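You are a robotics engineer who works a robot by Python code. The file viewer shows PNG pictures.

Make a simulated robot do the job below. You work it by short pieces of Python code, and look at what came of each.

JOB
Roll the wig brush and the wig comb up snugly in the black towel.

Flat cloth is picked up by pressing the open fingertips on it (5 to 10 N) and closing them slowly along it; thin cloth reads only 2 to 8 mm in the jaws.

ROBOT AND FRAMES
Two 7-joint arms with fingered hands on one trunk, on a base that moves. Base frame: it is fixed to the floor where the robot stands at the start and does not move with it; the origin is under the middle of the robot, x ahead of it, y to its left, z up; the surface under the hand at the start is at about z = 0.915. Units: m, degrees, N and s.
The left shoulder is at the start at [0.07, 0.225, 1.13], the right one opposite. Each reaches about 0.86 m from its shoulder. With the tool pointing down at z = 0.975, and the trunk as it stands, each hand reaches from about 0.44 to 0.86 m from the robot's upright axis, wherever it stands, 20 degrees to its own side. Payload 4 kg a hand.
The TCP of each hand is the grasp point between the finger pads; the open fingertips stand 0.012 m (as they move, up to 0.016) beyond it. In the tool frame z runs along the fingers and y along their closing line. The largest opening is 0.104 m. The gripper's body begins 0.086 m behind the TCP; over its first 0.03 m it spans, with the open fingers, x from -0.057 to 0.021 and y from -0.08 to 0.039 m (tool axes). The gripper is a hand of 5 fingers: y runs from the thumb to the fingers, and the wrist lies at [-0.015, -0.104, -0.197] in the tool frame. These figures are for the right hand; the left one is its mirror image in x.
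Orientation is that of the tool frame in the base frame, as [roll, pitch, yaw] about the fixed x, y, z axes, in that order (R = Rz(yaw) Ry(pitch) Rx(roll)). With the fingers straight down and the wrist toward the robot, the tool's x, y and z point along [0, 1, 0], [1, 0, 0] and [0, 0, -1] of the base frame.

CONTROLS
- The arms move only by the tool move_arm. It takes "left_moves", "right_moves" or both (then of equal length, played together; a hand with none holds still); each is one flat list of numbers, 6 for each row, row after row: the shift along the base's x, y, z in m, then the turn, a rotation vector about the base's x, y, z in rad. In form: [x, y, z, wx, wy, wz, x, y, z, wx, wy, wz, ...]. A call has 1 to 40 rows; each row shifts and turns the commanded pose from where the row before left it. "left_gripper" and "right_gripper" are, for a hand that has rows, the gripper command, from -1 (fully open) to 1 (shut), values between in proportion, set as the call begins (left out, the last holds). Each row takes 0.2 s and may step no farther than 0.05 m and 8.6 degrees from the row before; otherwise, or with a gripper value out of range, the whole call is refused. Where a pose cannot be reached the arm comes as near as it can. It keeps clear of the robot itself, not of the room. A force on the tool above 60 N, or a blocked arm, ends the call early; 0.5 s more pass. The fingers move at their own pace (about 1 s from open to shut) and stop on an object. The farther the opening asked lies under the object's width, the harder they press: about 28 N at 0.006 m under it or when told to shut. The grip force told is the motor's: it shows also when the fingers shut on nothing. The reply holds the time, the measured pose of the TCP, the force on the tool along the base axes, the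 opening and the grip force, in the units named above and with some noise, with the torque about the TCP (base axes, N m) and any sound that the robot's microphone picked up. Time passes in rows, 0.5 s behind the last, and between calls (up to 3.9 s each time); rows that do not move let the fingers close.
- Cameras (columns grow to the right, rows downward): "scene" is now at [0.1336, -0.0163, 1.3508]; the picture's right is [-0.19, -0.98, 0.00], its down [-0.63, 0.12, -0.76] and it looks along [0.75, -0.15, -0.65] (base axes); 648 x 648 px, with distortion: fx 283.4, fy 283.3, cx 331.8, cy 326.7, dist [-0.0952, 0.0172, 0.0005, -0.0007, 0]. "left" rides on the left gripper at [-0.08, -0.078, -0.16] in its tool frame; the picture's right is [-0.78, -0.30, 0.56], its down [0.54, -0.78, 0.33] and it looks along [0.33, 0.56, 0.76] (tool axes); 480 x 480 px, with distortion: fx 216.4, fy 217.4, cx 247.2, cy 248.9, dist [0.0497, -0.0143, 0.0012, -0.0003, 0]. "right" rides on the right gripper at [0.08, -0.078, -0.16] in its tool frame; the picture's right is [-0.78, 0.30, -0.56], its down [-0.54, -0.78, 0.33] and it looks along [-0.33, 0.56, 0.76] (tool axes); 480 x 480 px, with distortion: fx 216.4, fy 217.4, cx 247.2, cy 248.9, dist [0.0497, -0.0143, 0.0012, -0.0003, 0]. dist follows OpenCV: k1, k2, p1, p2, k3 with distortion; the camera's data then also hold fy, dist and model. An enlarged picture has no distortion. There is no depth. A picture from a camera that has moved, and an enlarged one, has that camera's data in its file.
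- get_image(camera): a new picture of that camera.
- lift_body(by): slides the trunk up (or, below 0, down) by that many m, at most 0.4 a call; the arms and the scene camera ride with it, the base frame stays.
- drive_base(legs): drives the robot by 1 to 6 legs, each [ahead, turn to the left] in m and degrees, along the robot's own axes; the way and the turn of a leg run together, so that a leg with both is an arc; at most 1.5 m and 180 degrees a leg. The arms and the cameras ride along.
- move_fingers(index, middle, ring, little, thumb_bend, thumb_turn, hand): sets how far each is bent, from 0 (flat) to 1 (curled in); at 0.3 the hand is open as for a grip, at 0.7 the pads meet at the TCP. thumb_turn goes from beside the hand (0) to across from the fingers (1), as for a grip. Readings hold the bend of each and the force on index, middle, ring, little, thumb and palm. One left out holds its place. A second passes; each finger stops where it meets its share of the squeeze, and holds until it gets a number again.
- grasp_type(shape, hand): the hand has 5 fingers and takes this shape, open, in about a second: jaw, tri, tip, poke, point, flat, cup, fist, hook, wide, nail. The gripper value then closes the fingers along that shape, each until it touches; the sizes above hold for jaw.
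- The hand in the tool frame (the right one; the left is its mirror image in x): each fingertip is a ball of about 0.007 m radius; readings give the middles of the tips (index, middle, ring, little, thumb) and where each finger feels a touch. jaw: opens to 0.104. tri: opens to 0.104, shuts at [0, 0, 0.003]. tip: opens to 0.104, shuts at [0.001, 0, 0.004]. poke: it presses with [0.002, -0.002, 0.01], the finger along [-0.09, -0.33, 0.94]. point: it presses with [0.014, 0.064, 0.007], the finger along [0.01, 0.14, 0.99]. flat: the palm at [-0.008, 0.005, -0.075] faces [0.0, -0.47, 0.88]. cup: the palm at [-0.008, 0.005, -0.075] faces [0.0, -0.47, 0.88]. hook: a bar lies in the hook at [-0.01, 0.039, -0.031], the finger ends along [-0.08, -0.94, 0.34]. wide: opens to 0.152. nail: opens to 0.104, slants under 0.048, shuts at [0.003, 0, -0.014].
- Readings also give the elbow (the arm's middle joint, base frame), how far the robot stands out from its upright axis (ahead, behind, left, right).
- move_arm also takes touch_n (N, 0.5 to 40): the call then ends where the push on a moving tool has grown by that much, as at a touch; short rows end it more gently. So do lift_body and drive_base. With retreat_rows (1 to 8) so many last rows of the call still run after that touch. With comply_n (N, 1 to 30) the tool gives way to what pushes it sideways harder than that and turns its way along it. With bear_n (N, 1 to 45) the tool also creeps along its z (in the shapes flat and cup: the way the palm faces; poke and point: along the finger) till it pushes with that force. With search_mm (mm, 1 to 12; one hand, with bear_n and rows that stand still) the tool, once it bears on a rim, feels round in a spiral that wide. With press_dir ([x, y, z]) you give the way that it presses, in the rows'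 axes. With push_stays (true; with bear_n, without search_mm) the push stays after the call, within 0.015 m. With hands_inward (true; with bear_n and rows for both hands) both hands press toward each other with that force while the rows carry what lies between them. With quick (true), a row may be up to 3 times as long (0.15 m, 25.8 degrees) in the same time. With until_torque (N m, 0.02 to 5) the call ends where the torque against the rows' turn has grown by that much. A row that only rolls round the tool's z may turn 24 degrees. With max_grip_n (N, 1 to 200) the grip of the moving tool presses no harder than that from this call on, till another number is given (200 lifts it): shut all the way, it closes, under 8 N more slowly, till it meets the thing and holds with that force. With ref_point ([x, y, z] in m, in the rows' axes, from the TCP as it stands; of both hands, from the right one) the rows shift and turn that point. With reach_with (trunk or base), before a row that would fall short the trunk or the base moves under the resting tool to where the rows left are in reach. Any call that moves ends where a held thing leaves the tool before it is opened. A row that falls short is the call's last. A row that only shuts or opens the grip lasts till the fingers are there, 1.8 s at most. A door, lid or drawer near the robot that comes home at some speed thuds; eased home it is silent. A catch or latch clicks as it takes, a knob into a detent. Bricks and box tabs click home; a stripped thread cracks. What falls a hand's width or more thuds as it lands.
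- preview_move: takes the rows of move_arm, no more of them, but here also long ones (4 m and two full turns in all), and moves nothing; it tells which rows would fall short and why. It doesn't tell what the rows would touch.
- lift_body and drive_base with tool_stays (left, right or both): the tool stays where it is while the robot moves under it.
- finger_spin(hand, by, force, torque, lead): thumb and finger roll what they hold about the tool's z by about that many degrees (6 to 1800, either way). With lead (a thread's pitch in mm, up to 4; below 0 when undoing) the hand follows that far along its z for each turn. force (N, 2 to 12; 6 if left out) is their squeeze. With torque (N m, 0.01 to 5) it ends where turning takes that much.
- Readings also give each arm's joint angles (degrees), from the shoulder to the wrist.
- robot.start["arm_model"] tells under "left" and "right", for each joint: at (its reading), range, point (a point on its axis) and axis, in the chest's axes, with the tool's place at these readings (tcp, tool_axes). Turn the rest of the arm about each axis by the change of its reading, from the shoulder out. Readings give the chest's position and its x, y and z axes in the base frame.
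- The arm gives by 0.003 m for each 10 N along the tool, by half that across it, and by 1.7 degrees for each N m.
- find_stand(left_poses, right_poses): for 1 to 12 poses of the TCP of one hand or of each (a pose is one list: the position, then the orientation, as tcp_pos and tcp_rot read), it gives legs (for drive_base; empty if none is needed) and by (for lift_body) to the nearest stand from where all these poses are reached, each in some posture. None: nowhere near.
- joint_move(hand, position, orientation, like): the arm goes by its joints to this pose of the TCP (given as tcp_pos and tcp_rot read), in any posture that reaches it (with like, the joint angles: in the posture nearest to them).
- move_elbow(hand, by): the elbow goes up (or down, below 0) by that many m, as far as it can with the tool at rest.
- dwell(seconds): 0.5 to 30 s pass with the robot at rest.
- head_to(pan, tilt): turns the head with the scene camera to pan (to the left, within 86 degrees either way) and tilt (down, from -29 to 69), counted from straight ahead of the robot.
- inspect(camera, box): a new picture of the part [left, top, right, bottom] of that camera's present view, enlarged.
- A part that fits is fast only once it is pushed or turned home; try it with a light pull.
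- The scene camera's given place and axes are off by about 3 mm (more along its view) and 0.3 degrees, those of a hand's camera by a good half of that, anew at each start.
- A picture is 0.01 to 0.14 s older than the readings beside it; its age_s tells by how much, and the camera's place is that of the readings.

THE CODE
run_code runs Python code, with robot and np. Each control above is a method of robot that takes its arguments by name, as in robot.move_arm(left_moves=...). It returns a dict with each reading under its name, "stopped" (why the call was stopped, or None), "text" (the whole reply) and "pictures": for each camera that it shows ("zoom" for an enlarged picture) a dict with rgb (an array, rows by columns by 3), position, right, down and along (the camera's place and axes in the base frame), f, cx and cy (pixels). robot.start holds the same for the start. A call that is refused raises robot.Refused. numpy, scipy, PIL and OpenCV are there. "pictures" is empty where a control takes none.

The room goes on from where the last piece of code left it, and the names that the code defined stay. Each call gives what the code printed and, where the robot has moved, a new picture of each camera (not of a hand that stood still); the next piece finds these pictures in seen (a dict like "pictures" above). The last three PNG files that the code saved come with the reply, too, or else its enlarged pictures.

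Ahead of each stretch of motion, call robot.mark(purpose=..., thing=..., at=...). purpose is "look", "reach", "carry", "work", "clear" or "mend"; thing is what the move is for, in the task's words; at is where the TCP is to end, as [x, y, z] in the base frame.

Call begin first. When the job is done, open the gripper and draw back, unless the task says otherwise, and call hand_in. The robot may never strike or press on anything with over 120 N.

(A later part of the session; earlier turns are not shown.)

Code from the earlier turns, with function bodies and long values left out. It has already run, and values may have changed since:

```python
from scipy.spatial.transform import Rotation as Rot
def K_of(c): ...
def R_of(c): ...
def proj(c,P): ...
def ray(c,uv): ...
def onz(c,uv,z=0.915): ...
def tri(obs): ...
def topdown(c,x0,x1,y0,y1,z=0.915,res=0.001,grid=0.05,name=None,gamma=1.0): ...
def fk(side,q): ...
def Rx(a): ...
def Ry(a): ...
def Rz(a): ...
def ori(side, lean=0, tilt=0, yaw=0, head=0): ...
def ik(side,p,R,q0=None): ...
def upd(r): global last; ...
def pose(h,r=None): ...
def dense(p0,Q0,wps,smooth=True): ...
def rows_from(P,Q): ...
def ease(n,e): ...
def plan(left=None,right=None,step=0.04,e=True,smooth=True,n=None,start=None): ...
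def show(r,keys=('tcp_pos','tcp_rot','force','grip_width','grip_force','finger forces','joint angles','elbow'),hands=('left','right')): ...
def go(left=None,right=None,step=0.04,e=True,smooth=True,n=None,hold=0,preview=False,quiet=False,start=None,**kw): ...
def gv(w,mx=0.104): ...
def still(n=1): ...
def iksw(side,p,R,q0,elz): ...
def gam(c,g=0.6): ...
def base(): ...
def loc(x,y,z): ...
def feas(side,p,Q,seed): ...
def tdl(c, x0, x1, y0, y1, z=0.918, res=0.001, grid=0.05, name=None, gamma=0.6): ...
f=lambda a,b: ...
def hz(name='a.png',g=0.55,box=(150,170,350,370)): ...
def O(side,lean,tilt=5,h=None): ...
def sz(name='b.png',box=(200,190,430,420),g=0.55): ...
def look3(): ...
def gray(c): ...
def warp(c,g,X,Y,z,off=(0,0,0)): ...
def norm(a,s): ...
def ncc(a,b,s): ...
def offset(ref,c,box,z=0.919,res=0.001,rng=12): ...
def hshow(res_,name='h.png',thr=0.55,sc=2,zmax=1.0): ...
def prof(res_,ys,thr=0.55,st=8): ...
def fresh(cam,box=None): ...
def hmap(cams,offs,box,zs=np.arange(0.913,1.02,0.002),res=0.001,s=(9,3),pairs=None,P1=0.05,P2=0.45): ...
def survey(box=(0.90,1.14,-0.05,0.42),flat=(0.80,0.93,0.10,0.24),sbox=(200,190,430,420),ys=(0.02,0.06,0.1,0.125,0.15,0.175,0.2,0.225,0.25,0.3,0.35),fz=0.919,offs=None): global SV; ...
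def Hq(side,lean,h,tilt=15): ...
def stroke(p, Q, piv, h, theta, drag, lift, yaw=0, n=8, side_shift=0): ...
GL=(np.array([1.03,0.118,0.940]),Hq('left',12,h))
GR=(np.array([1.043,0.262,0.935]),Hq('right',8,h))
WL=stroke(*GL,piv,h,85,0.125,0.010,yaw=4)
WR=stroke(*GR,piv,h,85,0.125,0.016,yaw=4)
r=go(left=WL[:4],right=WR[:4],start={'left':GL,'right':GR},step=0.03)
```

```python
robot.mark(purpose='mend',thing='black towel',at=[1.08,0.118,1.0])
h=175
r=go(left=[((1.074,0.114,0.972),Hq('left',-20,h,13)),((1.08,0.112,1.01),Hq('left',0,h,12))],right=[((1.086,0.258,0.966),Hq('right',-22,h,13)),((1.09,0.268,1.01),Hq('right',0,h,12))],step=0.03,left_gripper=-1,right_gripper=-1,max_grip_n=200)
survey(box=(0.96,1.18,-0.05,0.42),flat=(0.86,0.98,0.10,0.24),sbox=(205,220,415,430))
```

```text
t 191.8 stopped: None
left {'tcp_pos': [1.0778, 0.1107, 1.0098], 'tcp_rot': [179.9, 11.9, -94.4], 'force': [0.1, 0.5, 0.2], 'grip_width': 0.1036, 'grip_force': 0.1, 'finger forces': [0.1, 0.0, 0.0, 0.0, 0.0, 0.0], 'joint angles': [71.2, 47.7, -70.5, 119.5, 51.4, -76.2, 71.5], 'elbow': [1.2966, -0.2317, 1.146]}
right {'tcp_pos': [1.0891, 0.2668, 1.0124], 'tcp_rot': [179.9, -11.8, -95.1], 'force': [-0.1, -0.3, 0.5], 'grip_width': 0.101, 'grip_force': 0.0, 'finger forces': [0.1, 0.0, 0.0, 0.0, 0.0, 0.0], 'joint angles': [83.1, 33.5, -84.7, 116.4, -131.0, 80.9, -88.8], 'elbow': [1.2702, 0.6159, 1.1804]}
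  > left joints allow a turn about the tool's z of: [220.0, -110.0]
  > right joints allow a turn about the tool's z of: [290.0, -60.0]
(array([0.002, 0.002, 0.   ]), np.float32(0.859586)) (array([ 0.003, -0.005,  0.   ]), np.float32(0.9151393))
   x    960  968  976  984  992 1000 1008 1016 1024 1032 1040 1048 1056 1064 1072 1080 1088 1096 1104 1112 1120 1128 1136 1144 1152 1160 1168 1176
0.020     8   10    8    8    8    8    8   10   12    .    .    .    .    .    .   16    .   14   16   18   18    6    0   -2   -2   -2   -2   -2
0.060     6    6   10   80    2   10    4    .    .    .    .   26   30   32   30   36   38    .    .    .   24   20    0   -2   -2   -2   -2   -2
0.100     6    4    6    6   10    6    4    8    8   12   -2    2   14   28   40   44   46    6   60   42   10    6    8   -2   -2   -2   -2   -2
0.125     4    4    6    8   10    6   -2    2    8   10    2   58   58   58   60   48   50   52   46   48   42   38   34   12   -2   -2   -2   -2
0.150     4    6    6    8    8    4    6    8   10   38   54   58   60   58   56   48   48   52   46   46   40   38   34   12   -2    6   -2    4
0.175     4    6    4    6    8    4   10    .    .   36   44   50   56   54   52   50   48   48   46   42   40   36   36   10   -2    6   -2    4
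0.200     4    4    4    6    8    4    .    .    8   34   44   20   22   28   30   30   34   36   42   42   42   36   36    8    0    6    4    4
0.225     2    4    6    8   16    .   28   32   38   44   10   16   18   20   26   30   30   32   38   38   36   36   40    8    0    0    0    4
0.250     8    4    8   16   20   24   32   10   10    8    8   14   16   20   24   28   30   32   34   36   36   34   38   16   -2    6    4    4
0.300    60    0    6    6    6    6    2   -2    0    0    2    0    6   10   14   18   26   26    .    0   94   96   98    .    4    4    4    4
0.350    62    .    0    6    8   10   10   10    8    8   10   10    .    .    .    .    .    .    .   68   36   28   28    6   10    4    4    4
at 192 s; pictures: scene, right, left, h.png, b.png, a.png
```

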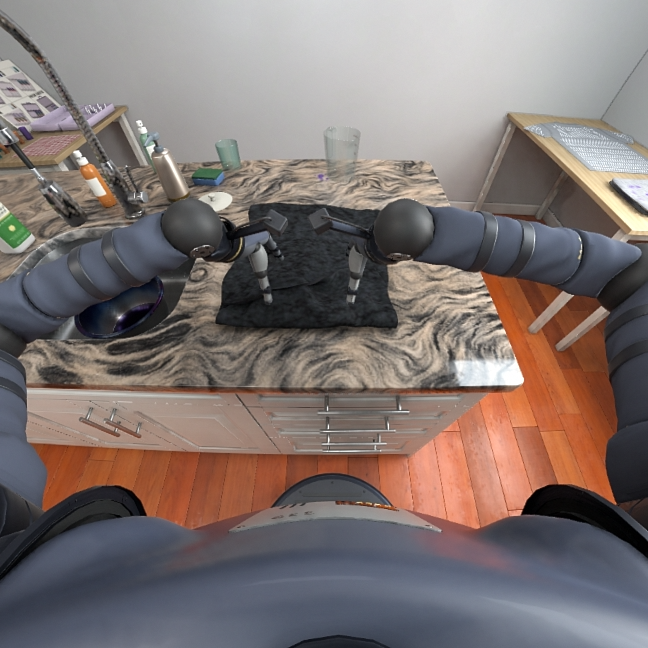

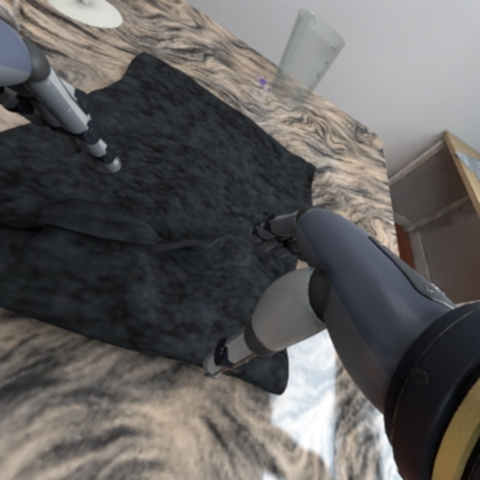

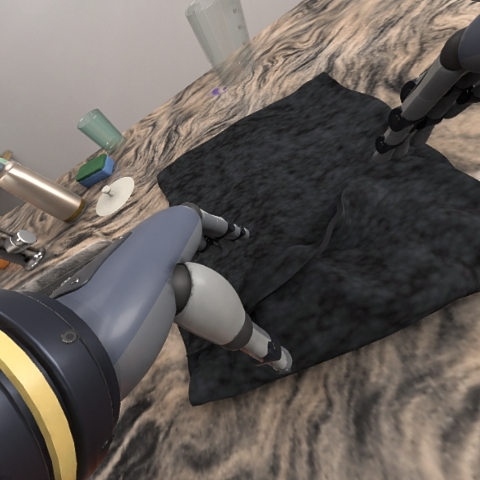

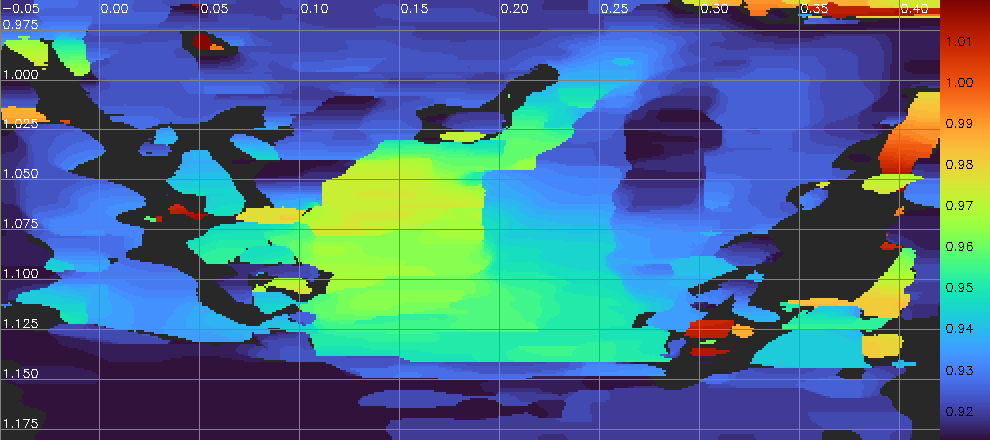

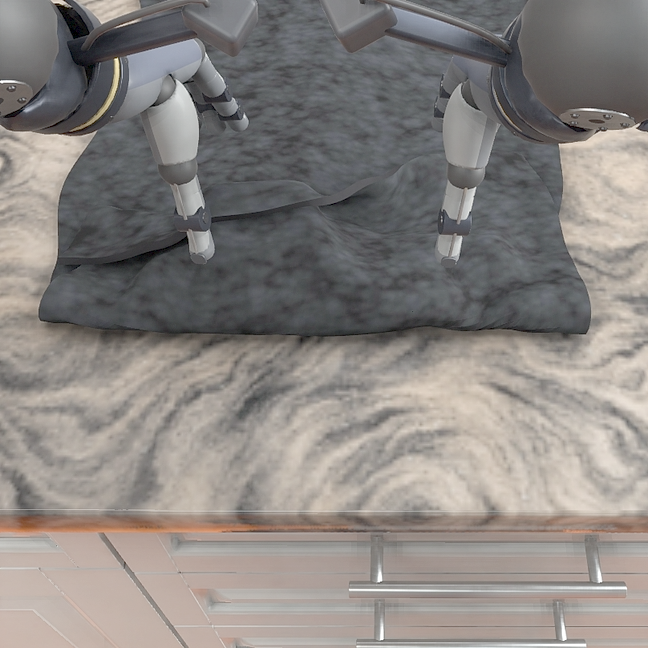

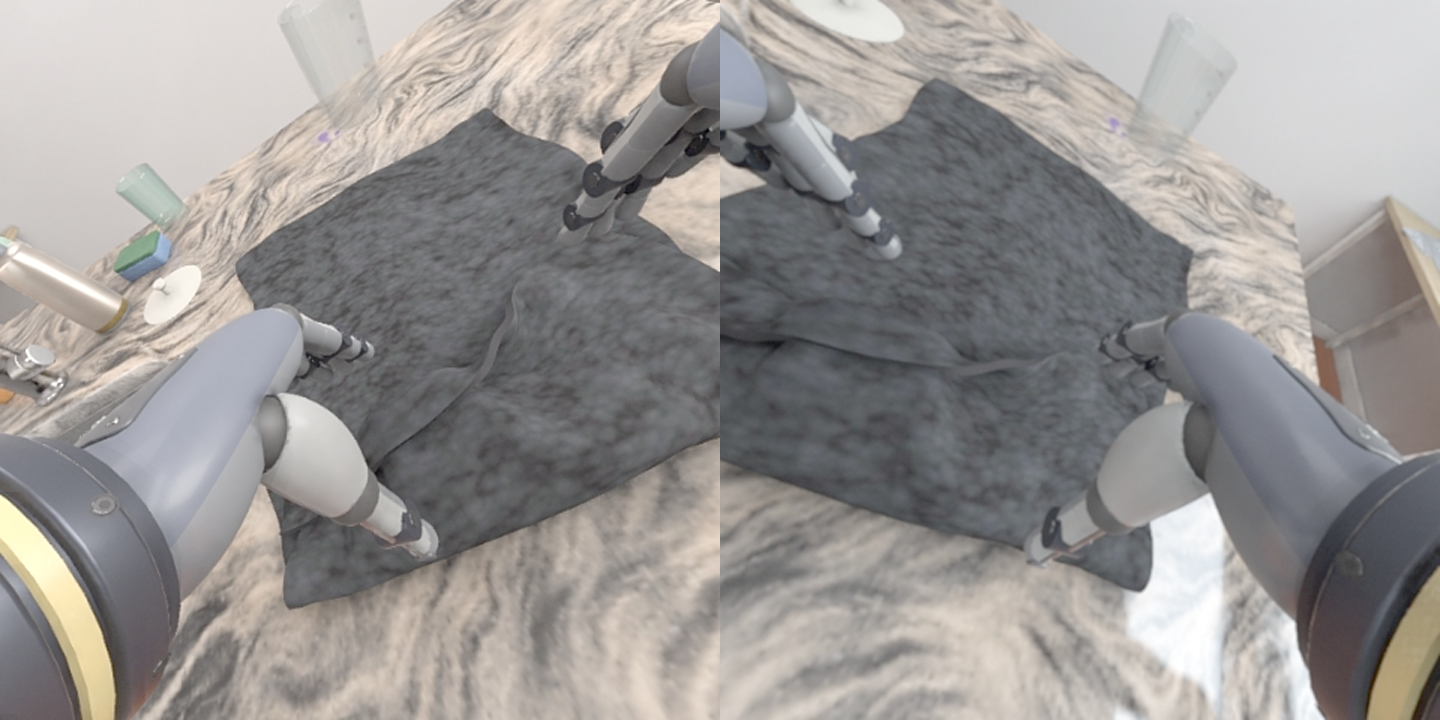

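```python
z=SV['z']
for uv,zz in [((62,260),0.935),((110,258),0.935),((150,250),0.94),((180,238),0.95)]: print(onz(z,uv,zz))
def tcp_for(tip_world,Q,tip_tool): return np.array(tip_world)-Q@np.array(tip_tool)
Qw=Hq('left',-18,176,12);mid=(0.011,0.059,0.004)
robot.mark(purpose='work',thing='black towel',at=[float(v) for v in tcp_for((0.995,0.03,0.932),Qw,mid)])
w=[(tcp_for((1.06,0.04,0.985),Qw,mid),Qw),(tcp_for((1.074,0.027,0.955),Qw,mid),Qw),(tcp_for((1.068,0.026,0.934),Qw,mid),Qw),(tcp_for((1.035,0.028,0.932),Qw,mid),Qw),(tcp_for((0.992,0.031,0.931),Qw,mid),Qw),(tcp_for((0.99,0.04,0.96),Qw,mid),Qw),((1.075,0.10,1.01),Hq('left',0,176,12))]
r=go(left=w,step=0.018)
survey(box=(0.94,1.18,-0.05,0.42),flat=(0.84,0.95,0.10,0.24),sbox=(205,220,415,430))
```

```text
[ 1.079 -0.011  0.935]
[1.079 0.024 0.935]
[1.077 0.054 0.94 ]
[1.075 0.078 0.95 ]
t 196.4 stopped: None
left {'tcp_pos': [1.0789, 0.1012, 1.0077], 'tcp_rot': [179.9, 11.9, -94.1], 'force': [0.6, 0.3, 0.4], 'grip_width': 0.1036, 'grip_force': 0.0, 'finger forces': [0.1, 0.1, 0.1, 0.0, 0.0, 0.0], 'joint angles': [70.9, 49.4, -70.6, 119.7, 51.6, -75.0, 70.8], 'elbow': [1.3053, -0.2394, 1.1451]}
  > left joints allow a turn about the tool's z of: [220.0, -110.0]
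(array([0.004, 0.003, 0.   ]), np.float32(0.9703463)) (array([ 0.003, -0.005,  0.   ]), np.float32(0.9415718))
   x    940  948  956  964  972  980  988  996 1004 1012 1020 1028 1036 1044 1052 1060 1068 1076 1084 1092 1100 1108 1116 1124 1132 1140 1148 1156 1164 1172
0.020     6   14   22    .    .   38   42   20   20   22   14   14   16   92   98  104    .   18    .    2   -2   -2   -2   -2   -2   -2   -2   -2   -2   -2
0.060    56   14   16   40    .   82   36    6    .   60   96  102  102   38   36   30   18    .   12   16    .    .    .   -2   -2   -2   -2   -2   -2   -2
0.100     4    6   10   16   14    0    8   10    2   52   56   58   56   54   50   50   48   48   48   30   30   36    4    4   -2   -2   -2   -2   -2   -2
0.125     4    6    8    6    8    0    2    8   -2   54   58   60   60   56   50   50   50   46   46   38   38   36   30   -2    4   -2   -2   -2   -2   -2
0.150     2    4    4    6    6    0    4   34   -2    2   58   58   60   60   50   50   50   48   46   44   40   38   34   34   -2   -2   -2   -2   -2   -2
0.175     4    4    4    6    4    6    .    .    8   38   46   50   58   50   44   50   48   46   42   42   42   40   34   34   30   -2   -2   -2   -2   -2
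0.200     4    4    4    4    4    8    8   32    .   32   30   32   22   22   26   28   28   32   34   36   38   38   34   32   34   28   -2   -2   -2    4
0.225     4    4    4    2    4    2    8   16   22   24   22   14   10   10   16   18    .   28   32   34   34   34   32   30   32   30   -2   -2   -2    4
0.250     2    2    4    4    6   10    8   10   16   10    8    8    8    8   14   16   20   24   28   28   26   28   32   32   32   30   14    8    4    4
0.300    76    .    .   68   -2    4    6    6    4    4    2    0    2    8   10   16   20   22   22   26    .    .    .   32    .    .   28   12    0    4
0.350    80   86   54    .    4    0    8    8    8    8    8    8    6    .    .    .  104    .    .    .    .    .   70   20   24   28   32    .    .    6
at 196 s; pictures: scene, left, h.png, b.png, a.png
```

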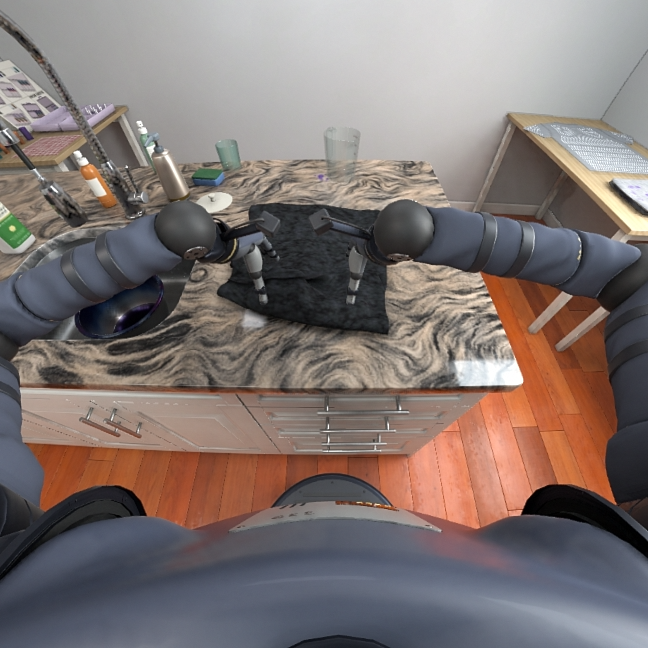

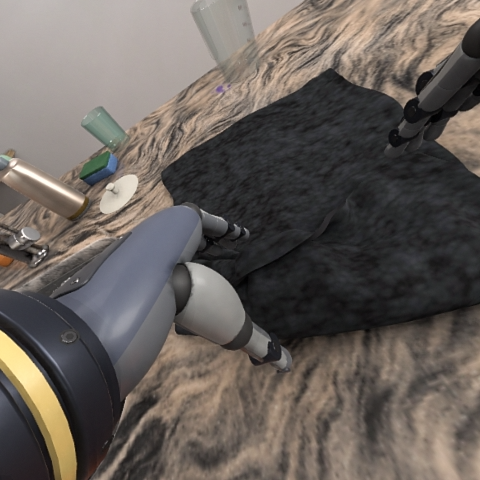

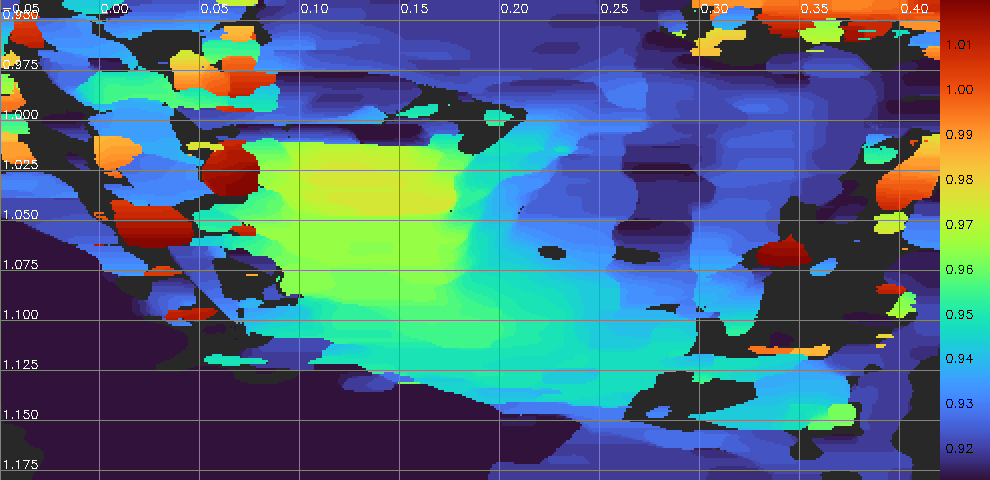

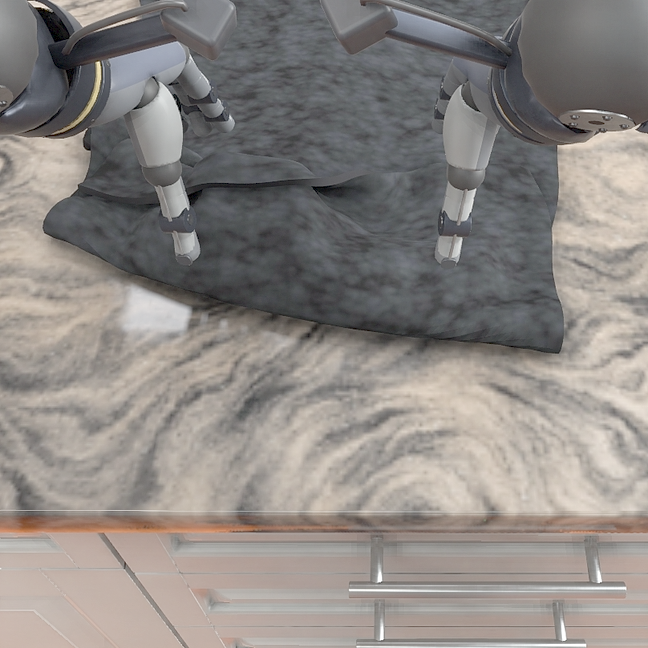

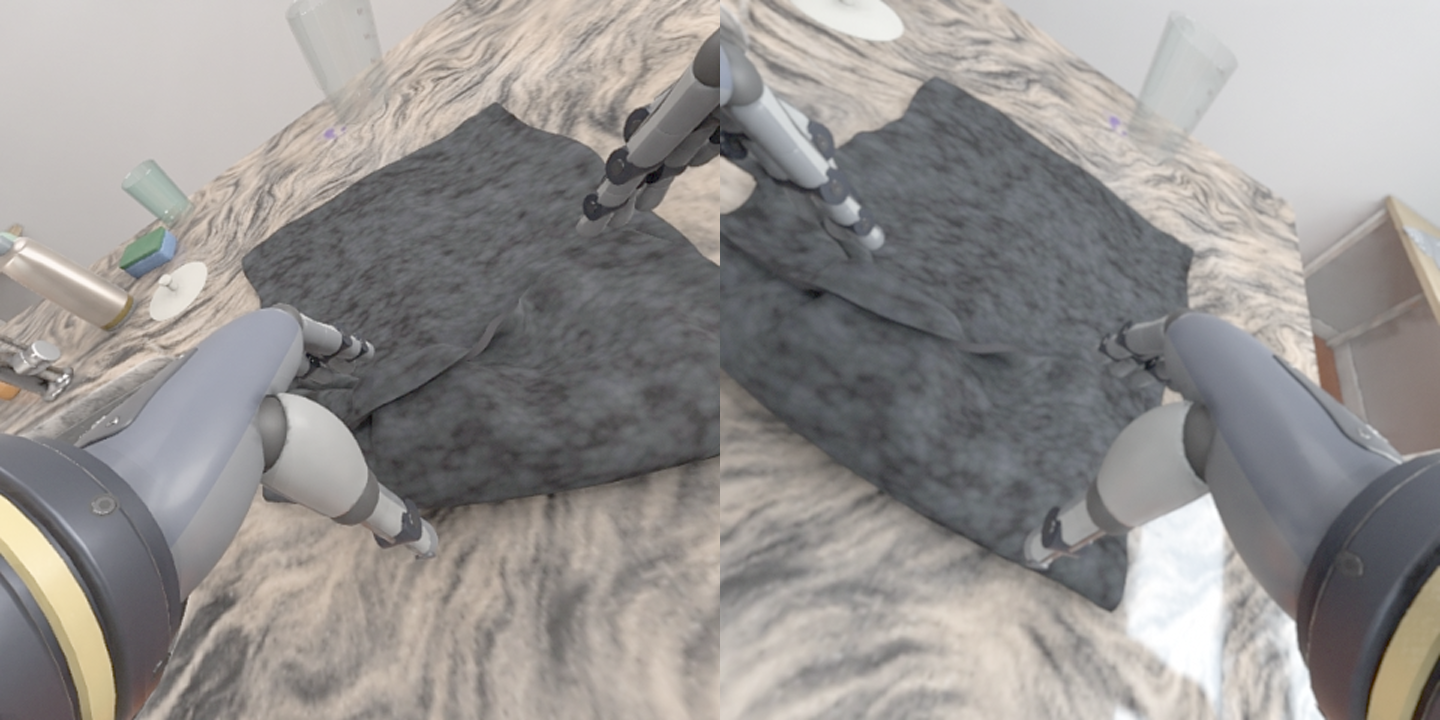

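```python
robot.mark(purpose='mend',thing='black towel',at=[float(v) for v in tcp_for((1.095,0.026,0.932),Qw,mid)])
w=[(tcp_for((1.01,0.04,0.975),Qw,mid),Qw),(tcp_for((1.005,0.031,0.950),Qw,mid),Qw),(tcp_for((1.01,0.03,0.932),Qw,mid),Qw),(tcp_for((1.05,0.028,0.931),Qw,mid),Qw),(tcp_for((1.092,0.027,0.932),Qw,mid),Qw),(tcp_for((1.094,0.03,0.965),Qw,mid),Qw),((1.10,0.095,1.015),Hq('left',0,176,12))]
r=go(left=w,step=0.02)
survey(box=(0.94,1.20,-0.05,0.42),flat=(0.84,0.95,0.10,0.24),sbox=(205,220,415,430))
```

```text
t 200.6 stopped: None
left {'tcp_pos': [1.096, 0.0966, 1.0148], 'tcp_rot': [-179.6, 11.9, -93.9], 'force': [0.0, 0.2, -0.5], 'grip_width': 0.1039, 'grip_force': 0.0, 'finger forces': [0.2, 0.1, 0.1, 0.0, 0.1, 0.0], 'joint angles': [70.3, 51.1, -68.9, 123.4, 52.5, -77.2, 71.9], 'elbow': [1.3121, -0.248, 1.1436]}
  > left joints allow a turn about the tool's z of: [220.0, -110.0]
(array([0.003, 0.002, 0.   ]), np.float32(0.9623471)) (array([ 0.003, -0.005,  0.   ]), np.float32(0.9293534))
   x    940  948  956  964  972  980  988  996 1004 1012 1020 1028 1036 1044 1052 1060 1068 1076 1084 1092 1100 1108 1116 1124 1132 1140 1148 1156 1164 1172 1180 1188 1196
0.020    68    .    .   18   26    .    .    .    8    8   10    .    .   72   82   88    .   82    .   24    .   26   16   14   16    6   -2   -2   -2   -2   -2   -2   -2
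0.060     2    2    .    6    .    2    6    8    8   12   16    .   64   72   62   54   48   -2    .    .   -2    0   10    .    .    .    .   -2   -2   -2   -2   -2   -2
0.100     6    4    6    6    6    6    8    8   10   12   18   10   10   16   56   58   60   58   50   48   44   52   38   40   32    8   -2   -2   -2   -2   -2   -2   -2
0.125     6    6    6    6    6    8    8    8   12   18   30   42    .   52   60   62   60   56   50   50   42   42   42   38   24    8    0   -2   -2   -2   -2   -2   -2
0.150     6    6    4    6    6    6    8    6   10    .    .    .    .   58   62   54   54   54   52   50   42   42   40   34   26   24   12   -2   -2    4    4    0   -2
0.175     6    6    4    6    4    6    8    6    .    .   22   32   42   54   32   42   32   30   36   32   34   30   28   30   28   24    8   -2   -2    4    4    4    0
0.200     4    6    4    4    4    6    6   10   18   28   34   26   22   20   18   22   24   26   28   30   30   30   30   30   30   28   10   -2    0    4    4    4    4
0.225     4    4    4    4    4    6    4   10   16   20   20   12   12   12   14   16   20   24   26   30   30   30   30   30   30   28   12    0    0    4    4    4    4
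0.250     2    4    4    4    6    8   12   14   14   12   12   10   10   10   12   16   18   22   24   26   26   28   28   26   26   26   20   12    4    4    4    4    4
0.300     .    .    .   -2    0    4    8    6    6   10    6    6    4   10   10   14   16   16   20   22   22   24   16    .    .    .   24   12    0    4    4    4    2
0.350    82   92   98    2    4    6    6    8    8   10    8   10    6    6   10   10  102    .    .    .    .    .   70   20   24   26   28   24    6    6    4    4    4
at 201 s; pictures: scene, left, h.png, b.png, a.png
```

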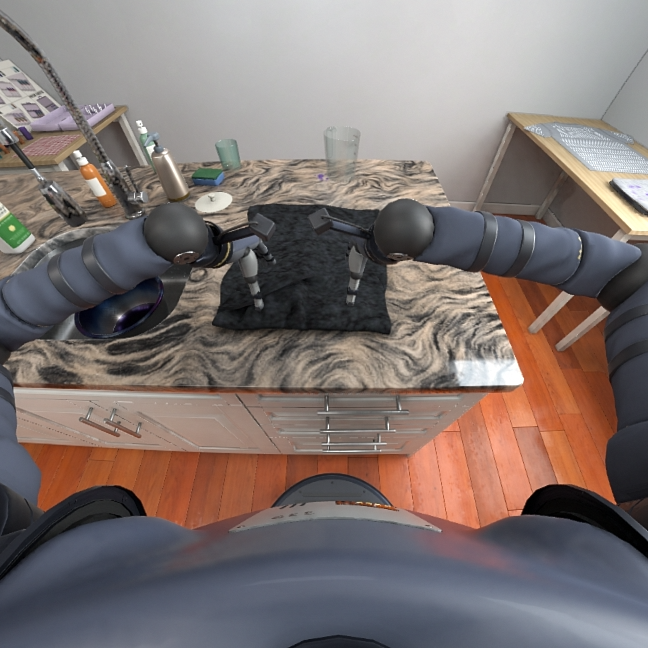

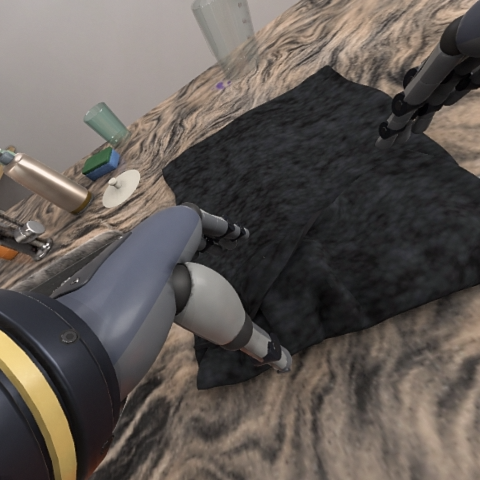

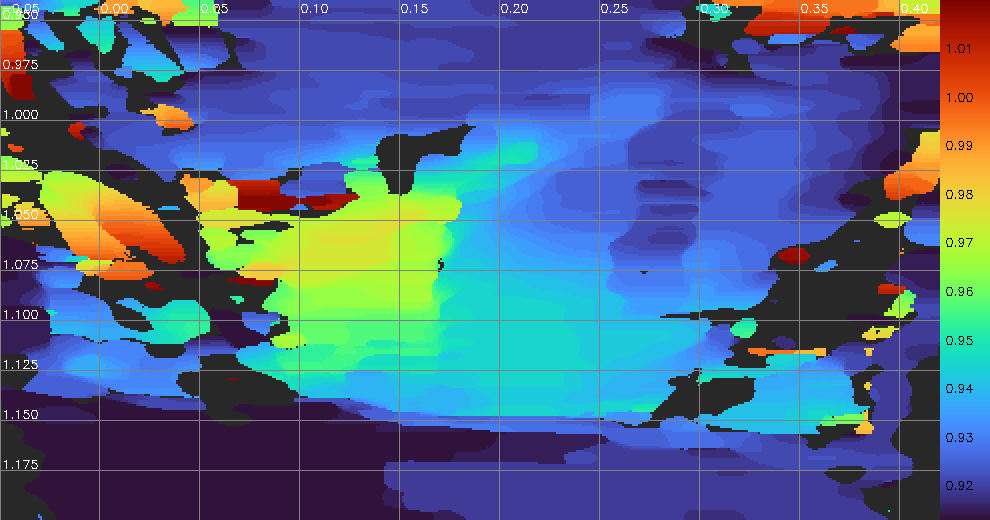

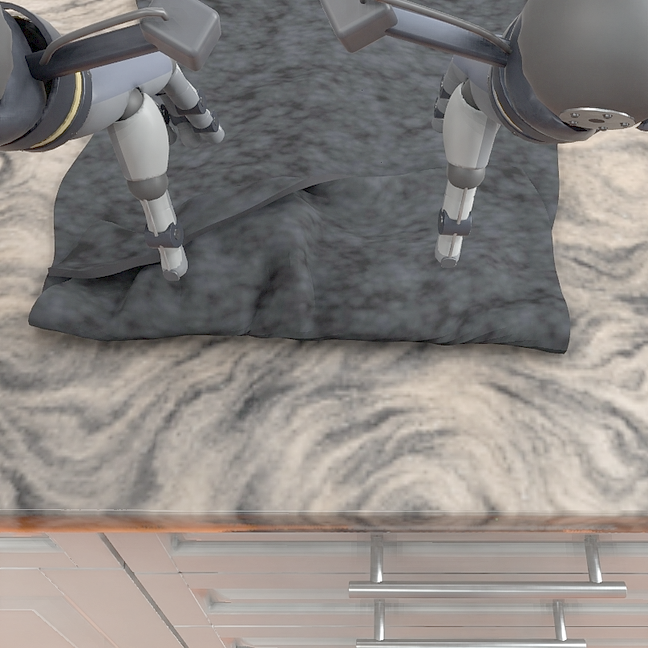

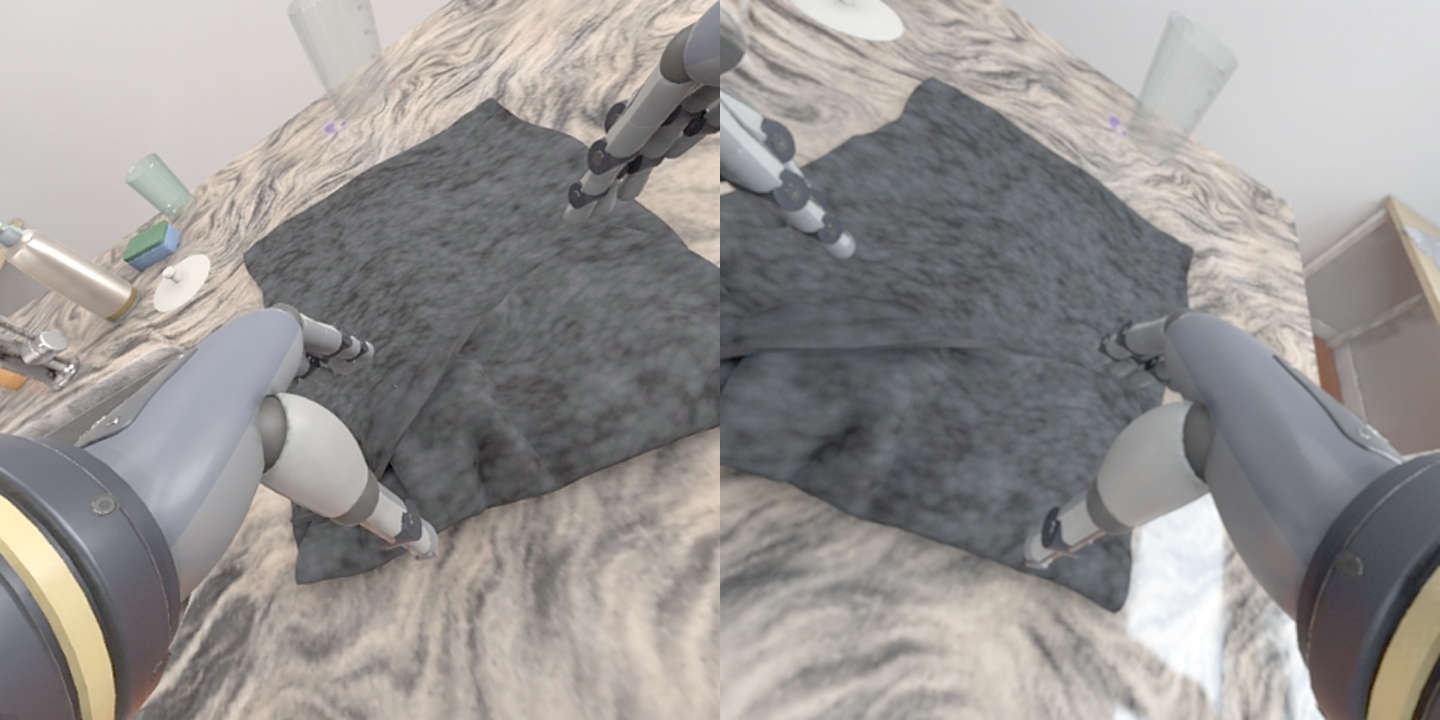

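```python
h=173
robot.mark(purpose='reach',thing='black towel',at=[1.086,0.112,0.928])
upd(robot.grasp_type(shape='wide',hand='left'))
GL=(np.array([1.086,0.113,0.933]),Hq('left',4,h,12));GR=(np.array([1.108,0.26,0.935]),Hq('right',4,h,12))
r=go(left=[(GL[0]+[0,-0.003,0.05],GL[1]),GL],right=[(GR[0]+[0,0.002,0.05],GR[1]),GR],step=0.022,left_gripper=gv(0.122,0.152),right_gripper=-1,hold=1)
print(r['left_fingertips'],r['right_fingertips'])
hz(box=(60,100,420,460));sz();
```

```text
t 203.2 stopped: None
left {'tcp_pos': [1.0859, 0.1118, 0.9343], 'tcp_rot': [175.5, 12.1, -98.0], 'force': [-0.2, -0.3, 1.2], 'grip_width': 0.1227, 'grip_force': 0.1, 'finger forces': [0.0, 0.0, 0.0, 0.0, 0.0, 0.0], 'joint angles': [60.7, 49.7, -74.7, 120.4, 36.0, -65.6, 73.3], 'elbow': [1.3206, -0.2417, 1.1058]}
right {'tcp_pos': [1.1078, 0.2608, 0.9348], 'tcp_rot': [175.8, -12.2, -96.2], 'force': [-0.3, -0.4, -0.4], 'grip_width': 0.101, 'grip_force': 0.0, 'finger forces': [0.0, 0.0, 0.1, 0.1, 0.0, 0.1], 'joint angles': [74.7, 32.3, -92.2, 119.0, -148.6, 79.7, -79.0], 'elbow': [1.2755, 0.6094, 1.1353]}
  > left joints allow a turn about the tool's z of: [220.0, -110.0]
  > right joints allow a turn about the tool's z of: [290.0, -60.0]
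[[-0.0055, 0.0683, -0.0027], [0.0106, 0.0682, -0.0009], [0.028, 0.0673, -0.0046], [0.0431, 0.0632, -0.0234], [-0.0002, -0.0674, -0.0032]] [[0.0063, 0.0581, 0.0015], [-0.0104, 0.0594, 0.0043], [-0.0272, 0.0604, -0.0006], [-0.0428, 0.057, -0.019], [0.0001, -0.0592, 0.0023]]
at 203 s; pictures: scene, right, left, a.png, b.png
```

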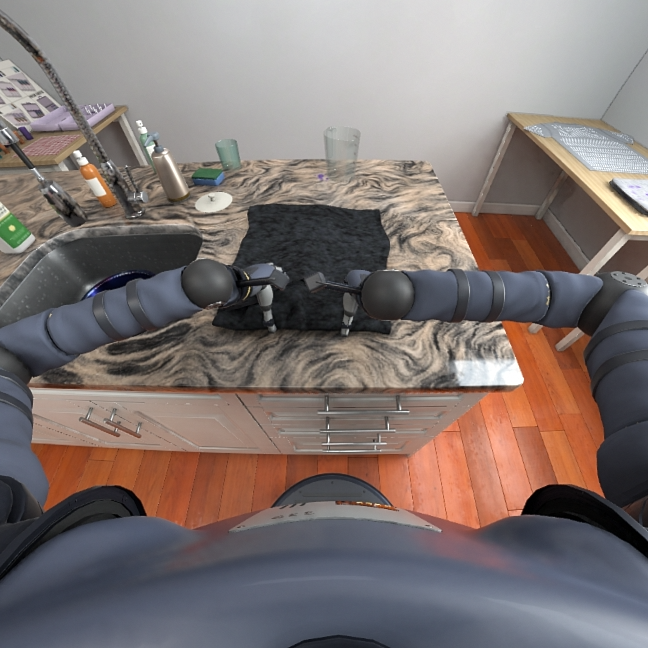

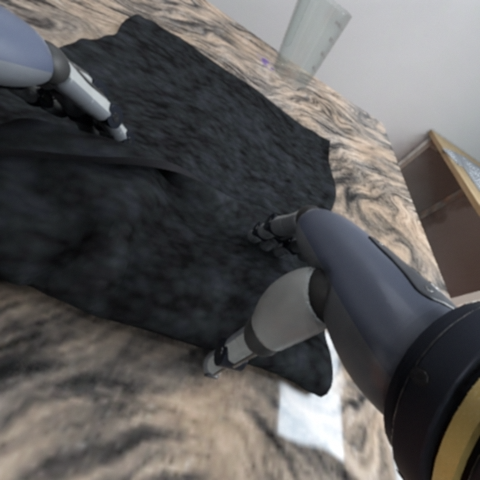

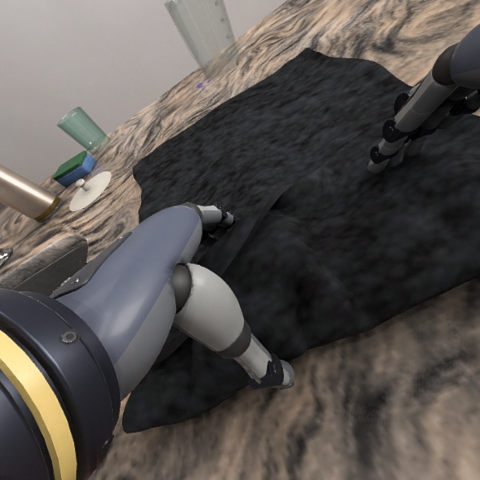

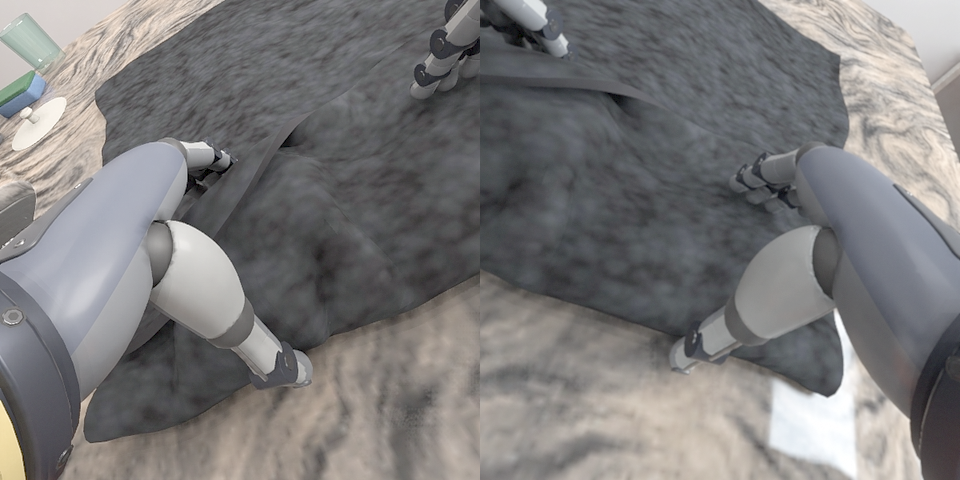

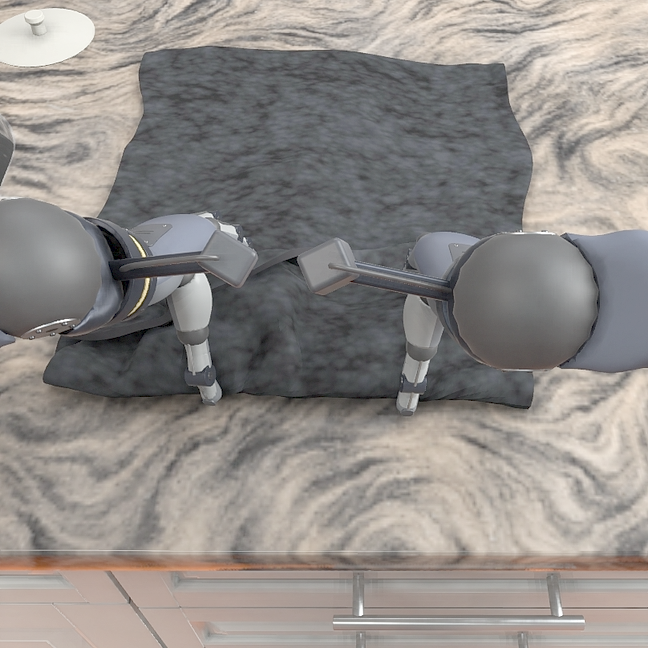

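```python
GL2=(np.array([1.082,0.113,0.9275]),GL[1]);GR2=(np.array([1.101,0.261,0.9285]),GR[1])
r=go(left=[GL2],right=[GR2],start={'left':GL,'right':GR},n=2,e=False,quiet=True);print(r['left_force'],r['right_force'],r['left_tcp_pos'],r['right_tcp_pos'])
r=upd(robot.move_arm(left_moves=still(7),right_moves=still(7),left_gripper=gv(0.02,0.152),right_gripper=gv(0.01),max_grip_n=16));show(r)
def tips(r):
    for s in ('left','right'):
        p,Q=pose(s,r)
        print(s,'tips',[list((p+Q@np.array(t)).round(3)) for t in r[s+'_fingertips']])
        if r.get(s+'_touch'): print('   touch',[None if t is None else list((p+Q@np.array(t)).round(3)) for t in r[s+'_touch']])
np.set_printoptions(legacy='1.25')
tips(r)
hz(box=(60,100,420,460));sz();
```

```text
[0.1, 0.3, 0.0] [0.1, 0.3, 2.5] [1.0836, 0.1144, 0.9293] [1.0988, 0.2609, 0.9305]
t 206.0 stopped: None
left {'tcp_pos': [1.0826, 0.1123, 0.9309], 'tcp_rot': [175.5, 12.1, -98.1], 'force': [0.6, 0.0, 0.8], 'grip_width': 0.0517, 'grip_force': 16.2, 'finger forces': [9.7, 4.6, 2.7, 0.1, 0.0, 0.1], 'joint angles': [60.3, 49.3, -74.8, 119.6, 35.5, -65.0, 73.1], 'elbow': [1.3221, -0.2391, 1.1048]}
right {'tcp_pos': [1.0987, 0.2615, 0.9316], 'tcp_rot': [175.4, -12.0, -96.0], 'force': [-1.9, -0.6, 6.7], 'grip_width': 0.0188, 'grip_force': 16.3, 'finger forces': [0.1, 0.0, 0.1, 0.0, 0.0, 0.0], 'joint angles': [74.6, 32.1, -92.4, 117.3, -149.0, 78.5, -79.9], 'elbow': [1.2756, 0.6076, 1.1372]}
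  > left joints allow a turn about the tool's z of: [220.0, -110.0]
  > right joints allow a turn about the tool's z of: [290.0, -60.0]
left tips [[1.052, 0.123, 0.93], [1.051, 0.106, 0.927], [1.052, 0.089, 0.926], [1.051, 0.072, 0.936], [1.119, 0.11, 0.925]]
   touch [[1.055, 0.122, 0.934], [1.056, 0.106, 0.928], [1.057, 0.09, 0.929], None, None]
right tips [[1.085, 0.256, 0.93], [1.085, 0.273, 0.927], [1.09, 0.289, 0.926], [1.092, 0.307, 0.935], [1.113, 0.258, 0.93]]
at 206 s; pictures: scene, right, left, a.png, b.png
```

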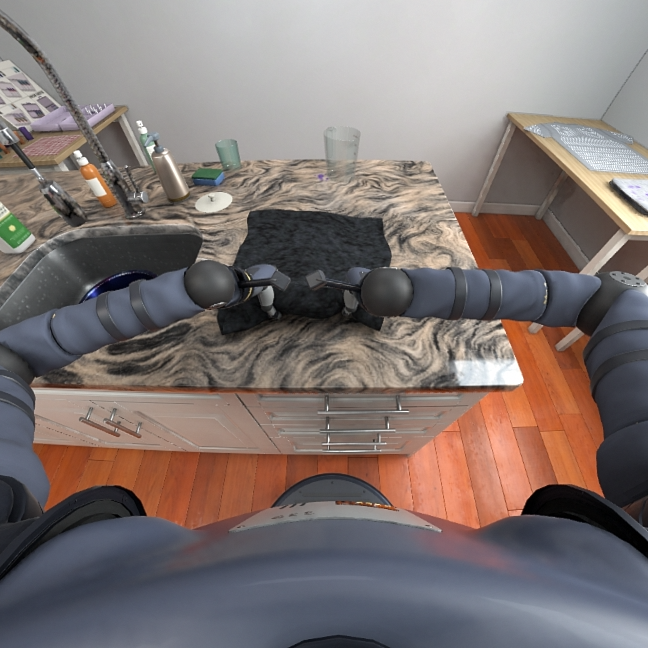

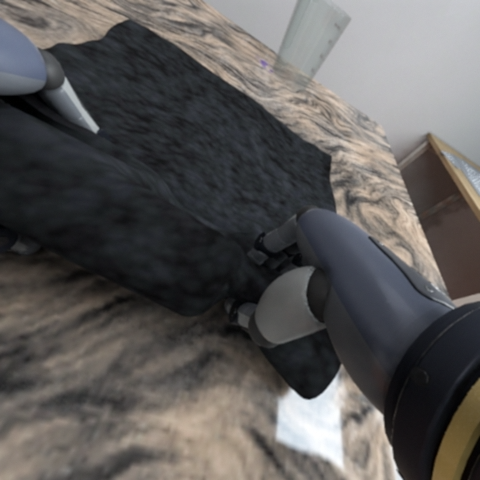

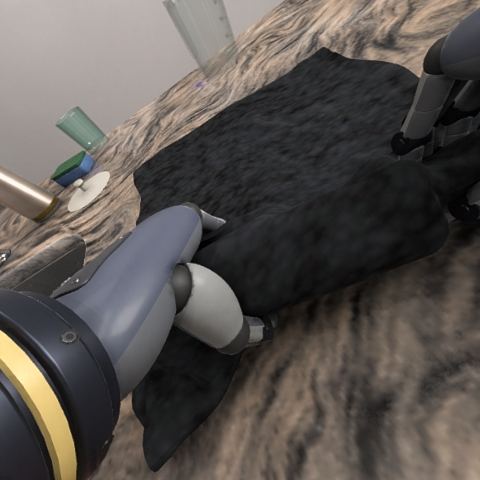

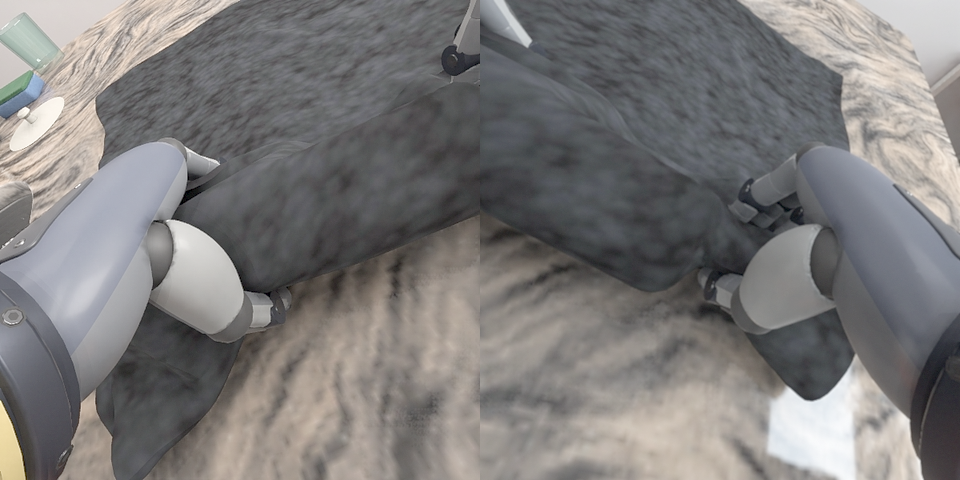

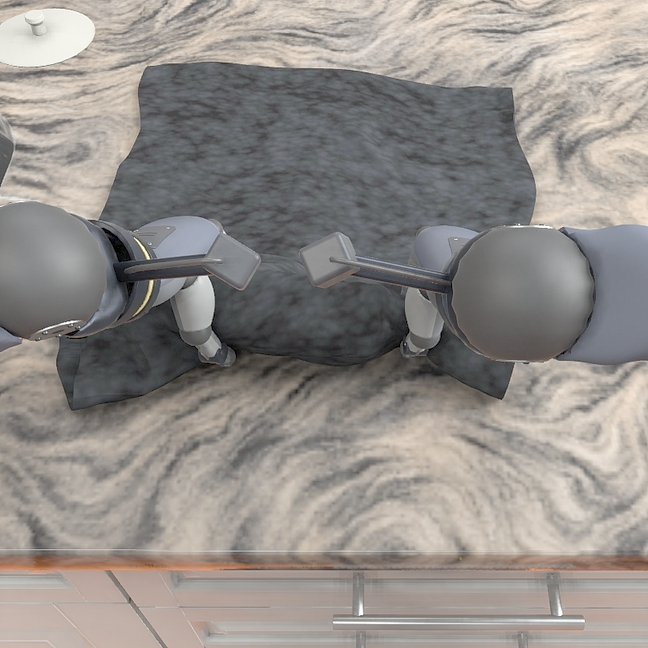

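```python
def turn(p,Q,c,h,theta,drag,liftf,yaw=0,n=8,ys=0):
    f=Rz(h)@np.array([1.,0,0]);ax=Rz(h)@np.array([0,1.,0]);W=[]
    for s in np.linspace(0,1,n+1)[1:]:
        T=Rz(yaw*s)@Rot.from_rotvec(ax*np.radians(theta*s)).as_matrix()
        W.append((c+T@(p-c)-f*drag*s+ax*ys*s+np.array([0,0,liftf(s)]),T@Q))
    return W
c=(GL2[0]+GR2[0])/2
lf=lambda s:0.049*np.sin(np.radians(84*s))
WL=turn(*GL2,c,173.3,84,0.035,lf,yaw=4);WR=turn(*GR2,c,173.3,84,0.035,lf,yaw=4)
print(WL[-1][0],WR[-1][0])
robot.mark(purpose='work',thing='black towel',at=[float(v) for v in WL[-1][0]])
go(left=WL,right=WR,start={'left':GL2,'right':GR2},step=0.032,preview=True)
r=go(left=WL,right=WR,start={'left':GL2,'right':GR2},step=0.032);tips(r)
hz(box=(0,60,420,480));sz(box=(205,220,415,430));
```

```text
[1.123 0.108 0.976] [1.129 0.257 0.978]
15 rows every row is in reach
left fingertips at the last pose, as now bent (base frame): [[1.121, 0.115, 0.948], [1.125, 0.098, 0.951], [1.124, 0.081, 0.952], [1.115, 0.064, 0.957], [1.131, 0.109, 1.007]]
right fingertips at the last pose, as now bent (base frame): [[1.129, 0.251, 0.967], [1.132, 0.268, 0.963], [1.134, 0.285, 0.967], [1.127, 0.302, 0.97], [1.133, 0.256, 0.992]]
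t 210.0 stopped: None
left {'tcp_pos': [1.1223, 0.1064, 0.9779], 'tcp_rot': [-100.0, 2.9, -80.9], 'force': [0.6, -0.4, 0.6], 'grip_width': 0.041, 'grip_force': 15.9, 'finger forces': [18.1, 5.3, 1.0, 0.0, 0.2, 0.0], 'joint angles': [80.2, 21.0, -89.6, 52.9, 116.8, -111.2, 46.4], 'elbow': [1.2151, -0.0975, 1.1582]}
right {'tcp_pos': [1.1279, 0.2573, 0.9779], 'tcp_rot': [-100.2, -1.6, -104.4], 'force': [-0.6, 0.2, -1.6], 'grip_width': 0.0118, 'grip_force': 11.4, 'finger forces': [0.0, 0.0, 0.0, 0.1, 0.1, 0.1], 'joint angles': [79.6, 8.8, -87.6, 46.0, -63.5, 109.7, -126.7], 'elbow': [1.2253, 0.48, 1.1532]}
  > left joints allow a turn about the tool's z of: [90.0, -30.0]
  > right joints allow a turn about the tool's z of: [20.0, -60.0]
left tips [[1.12, 0.115, 0.95], [1.125, 0.096, 0.955], [1.122, 0.079, 0.954], [1.113, 0.063, 0.96], [1.13, 0.107, 1.008]]
   touch [[1.088, 0.112, 0.95], [1.123, 0.097, 0.959], [1.12, 0.081, 0.96], None, None]
right tips [[1.129, 0.249, 0.966], [1.131, 0.267, 0.967], [1.134, 0.285, 0.97], [1.126, 0.302, 0.973], [1.132, 0.256, 0.992]]
at 210 s; pictures: scene, right, left, a.png, b.png
```

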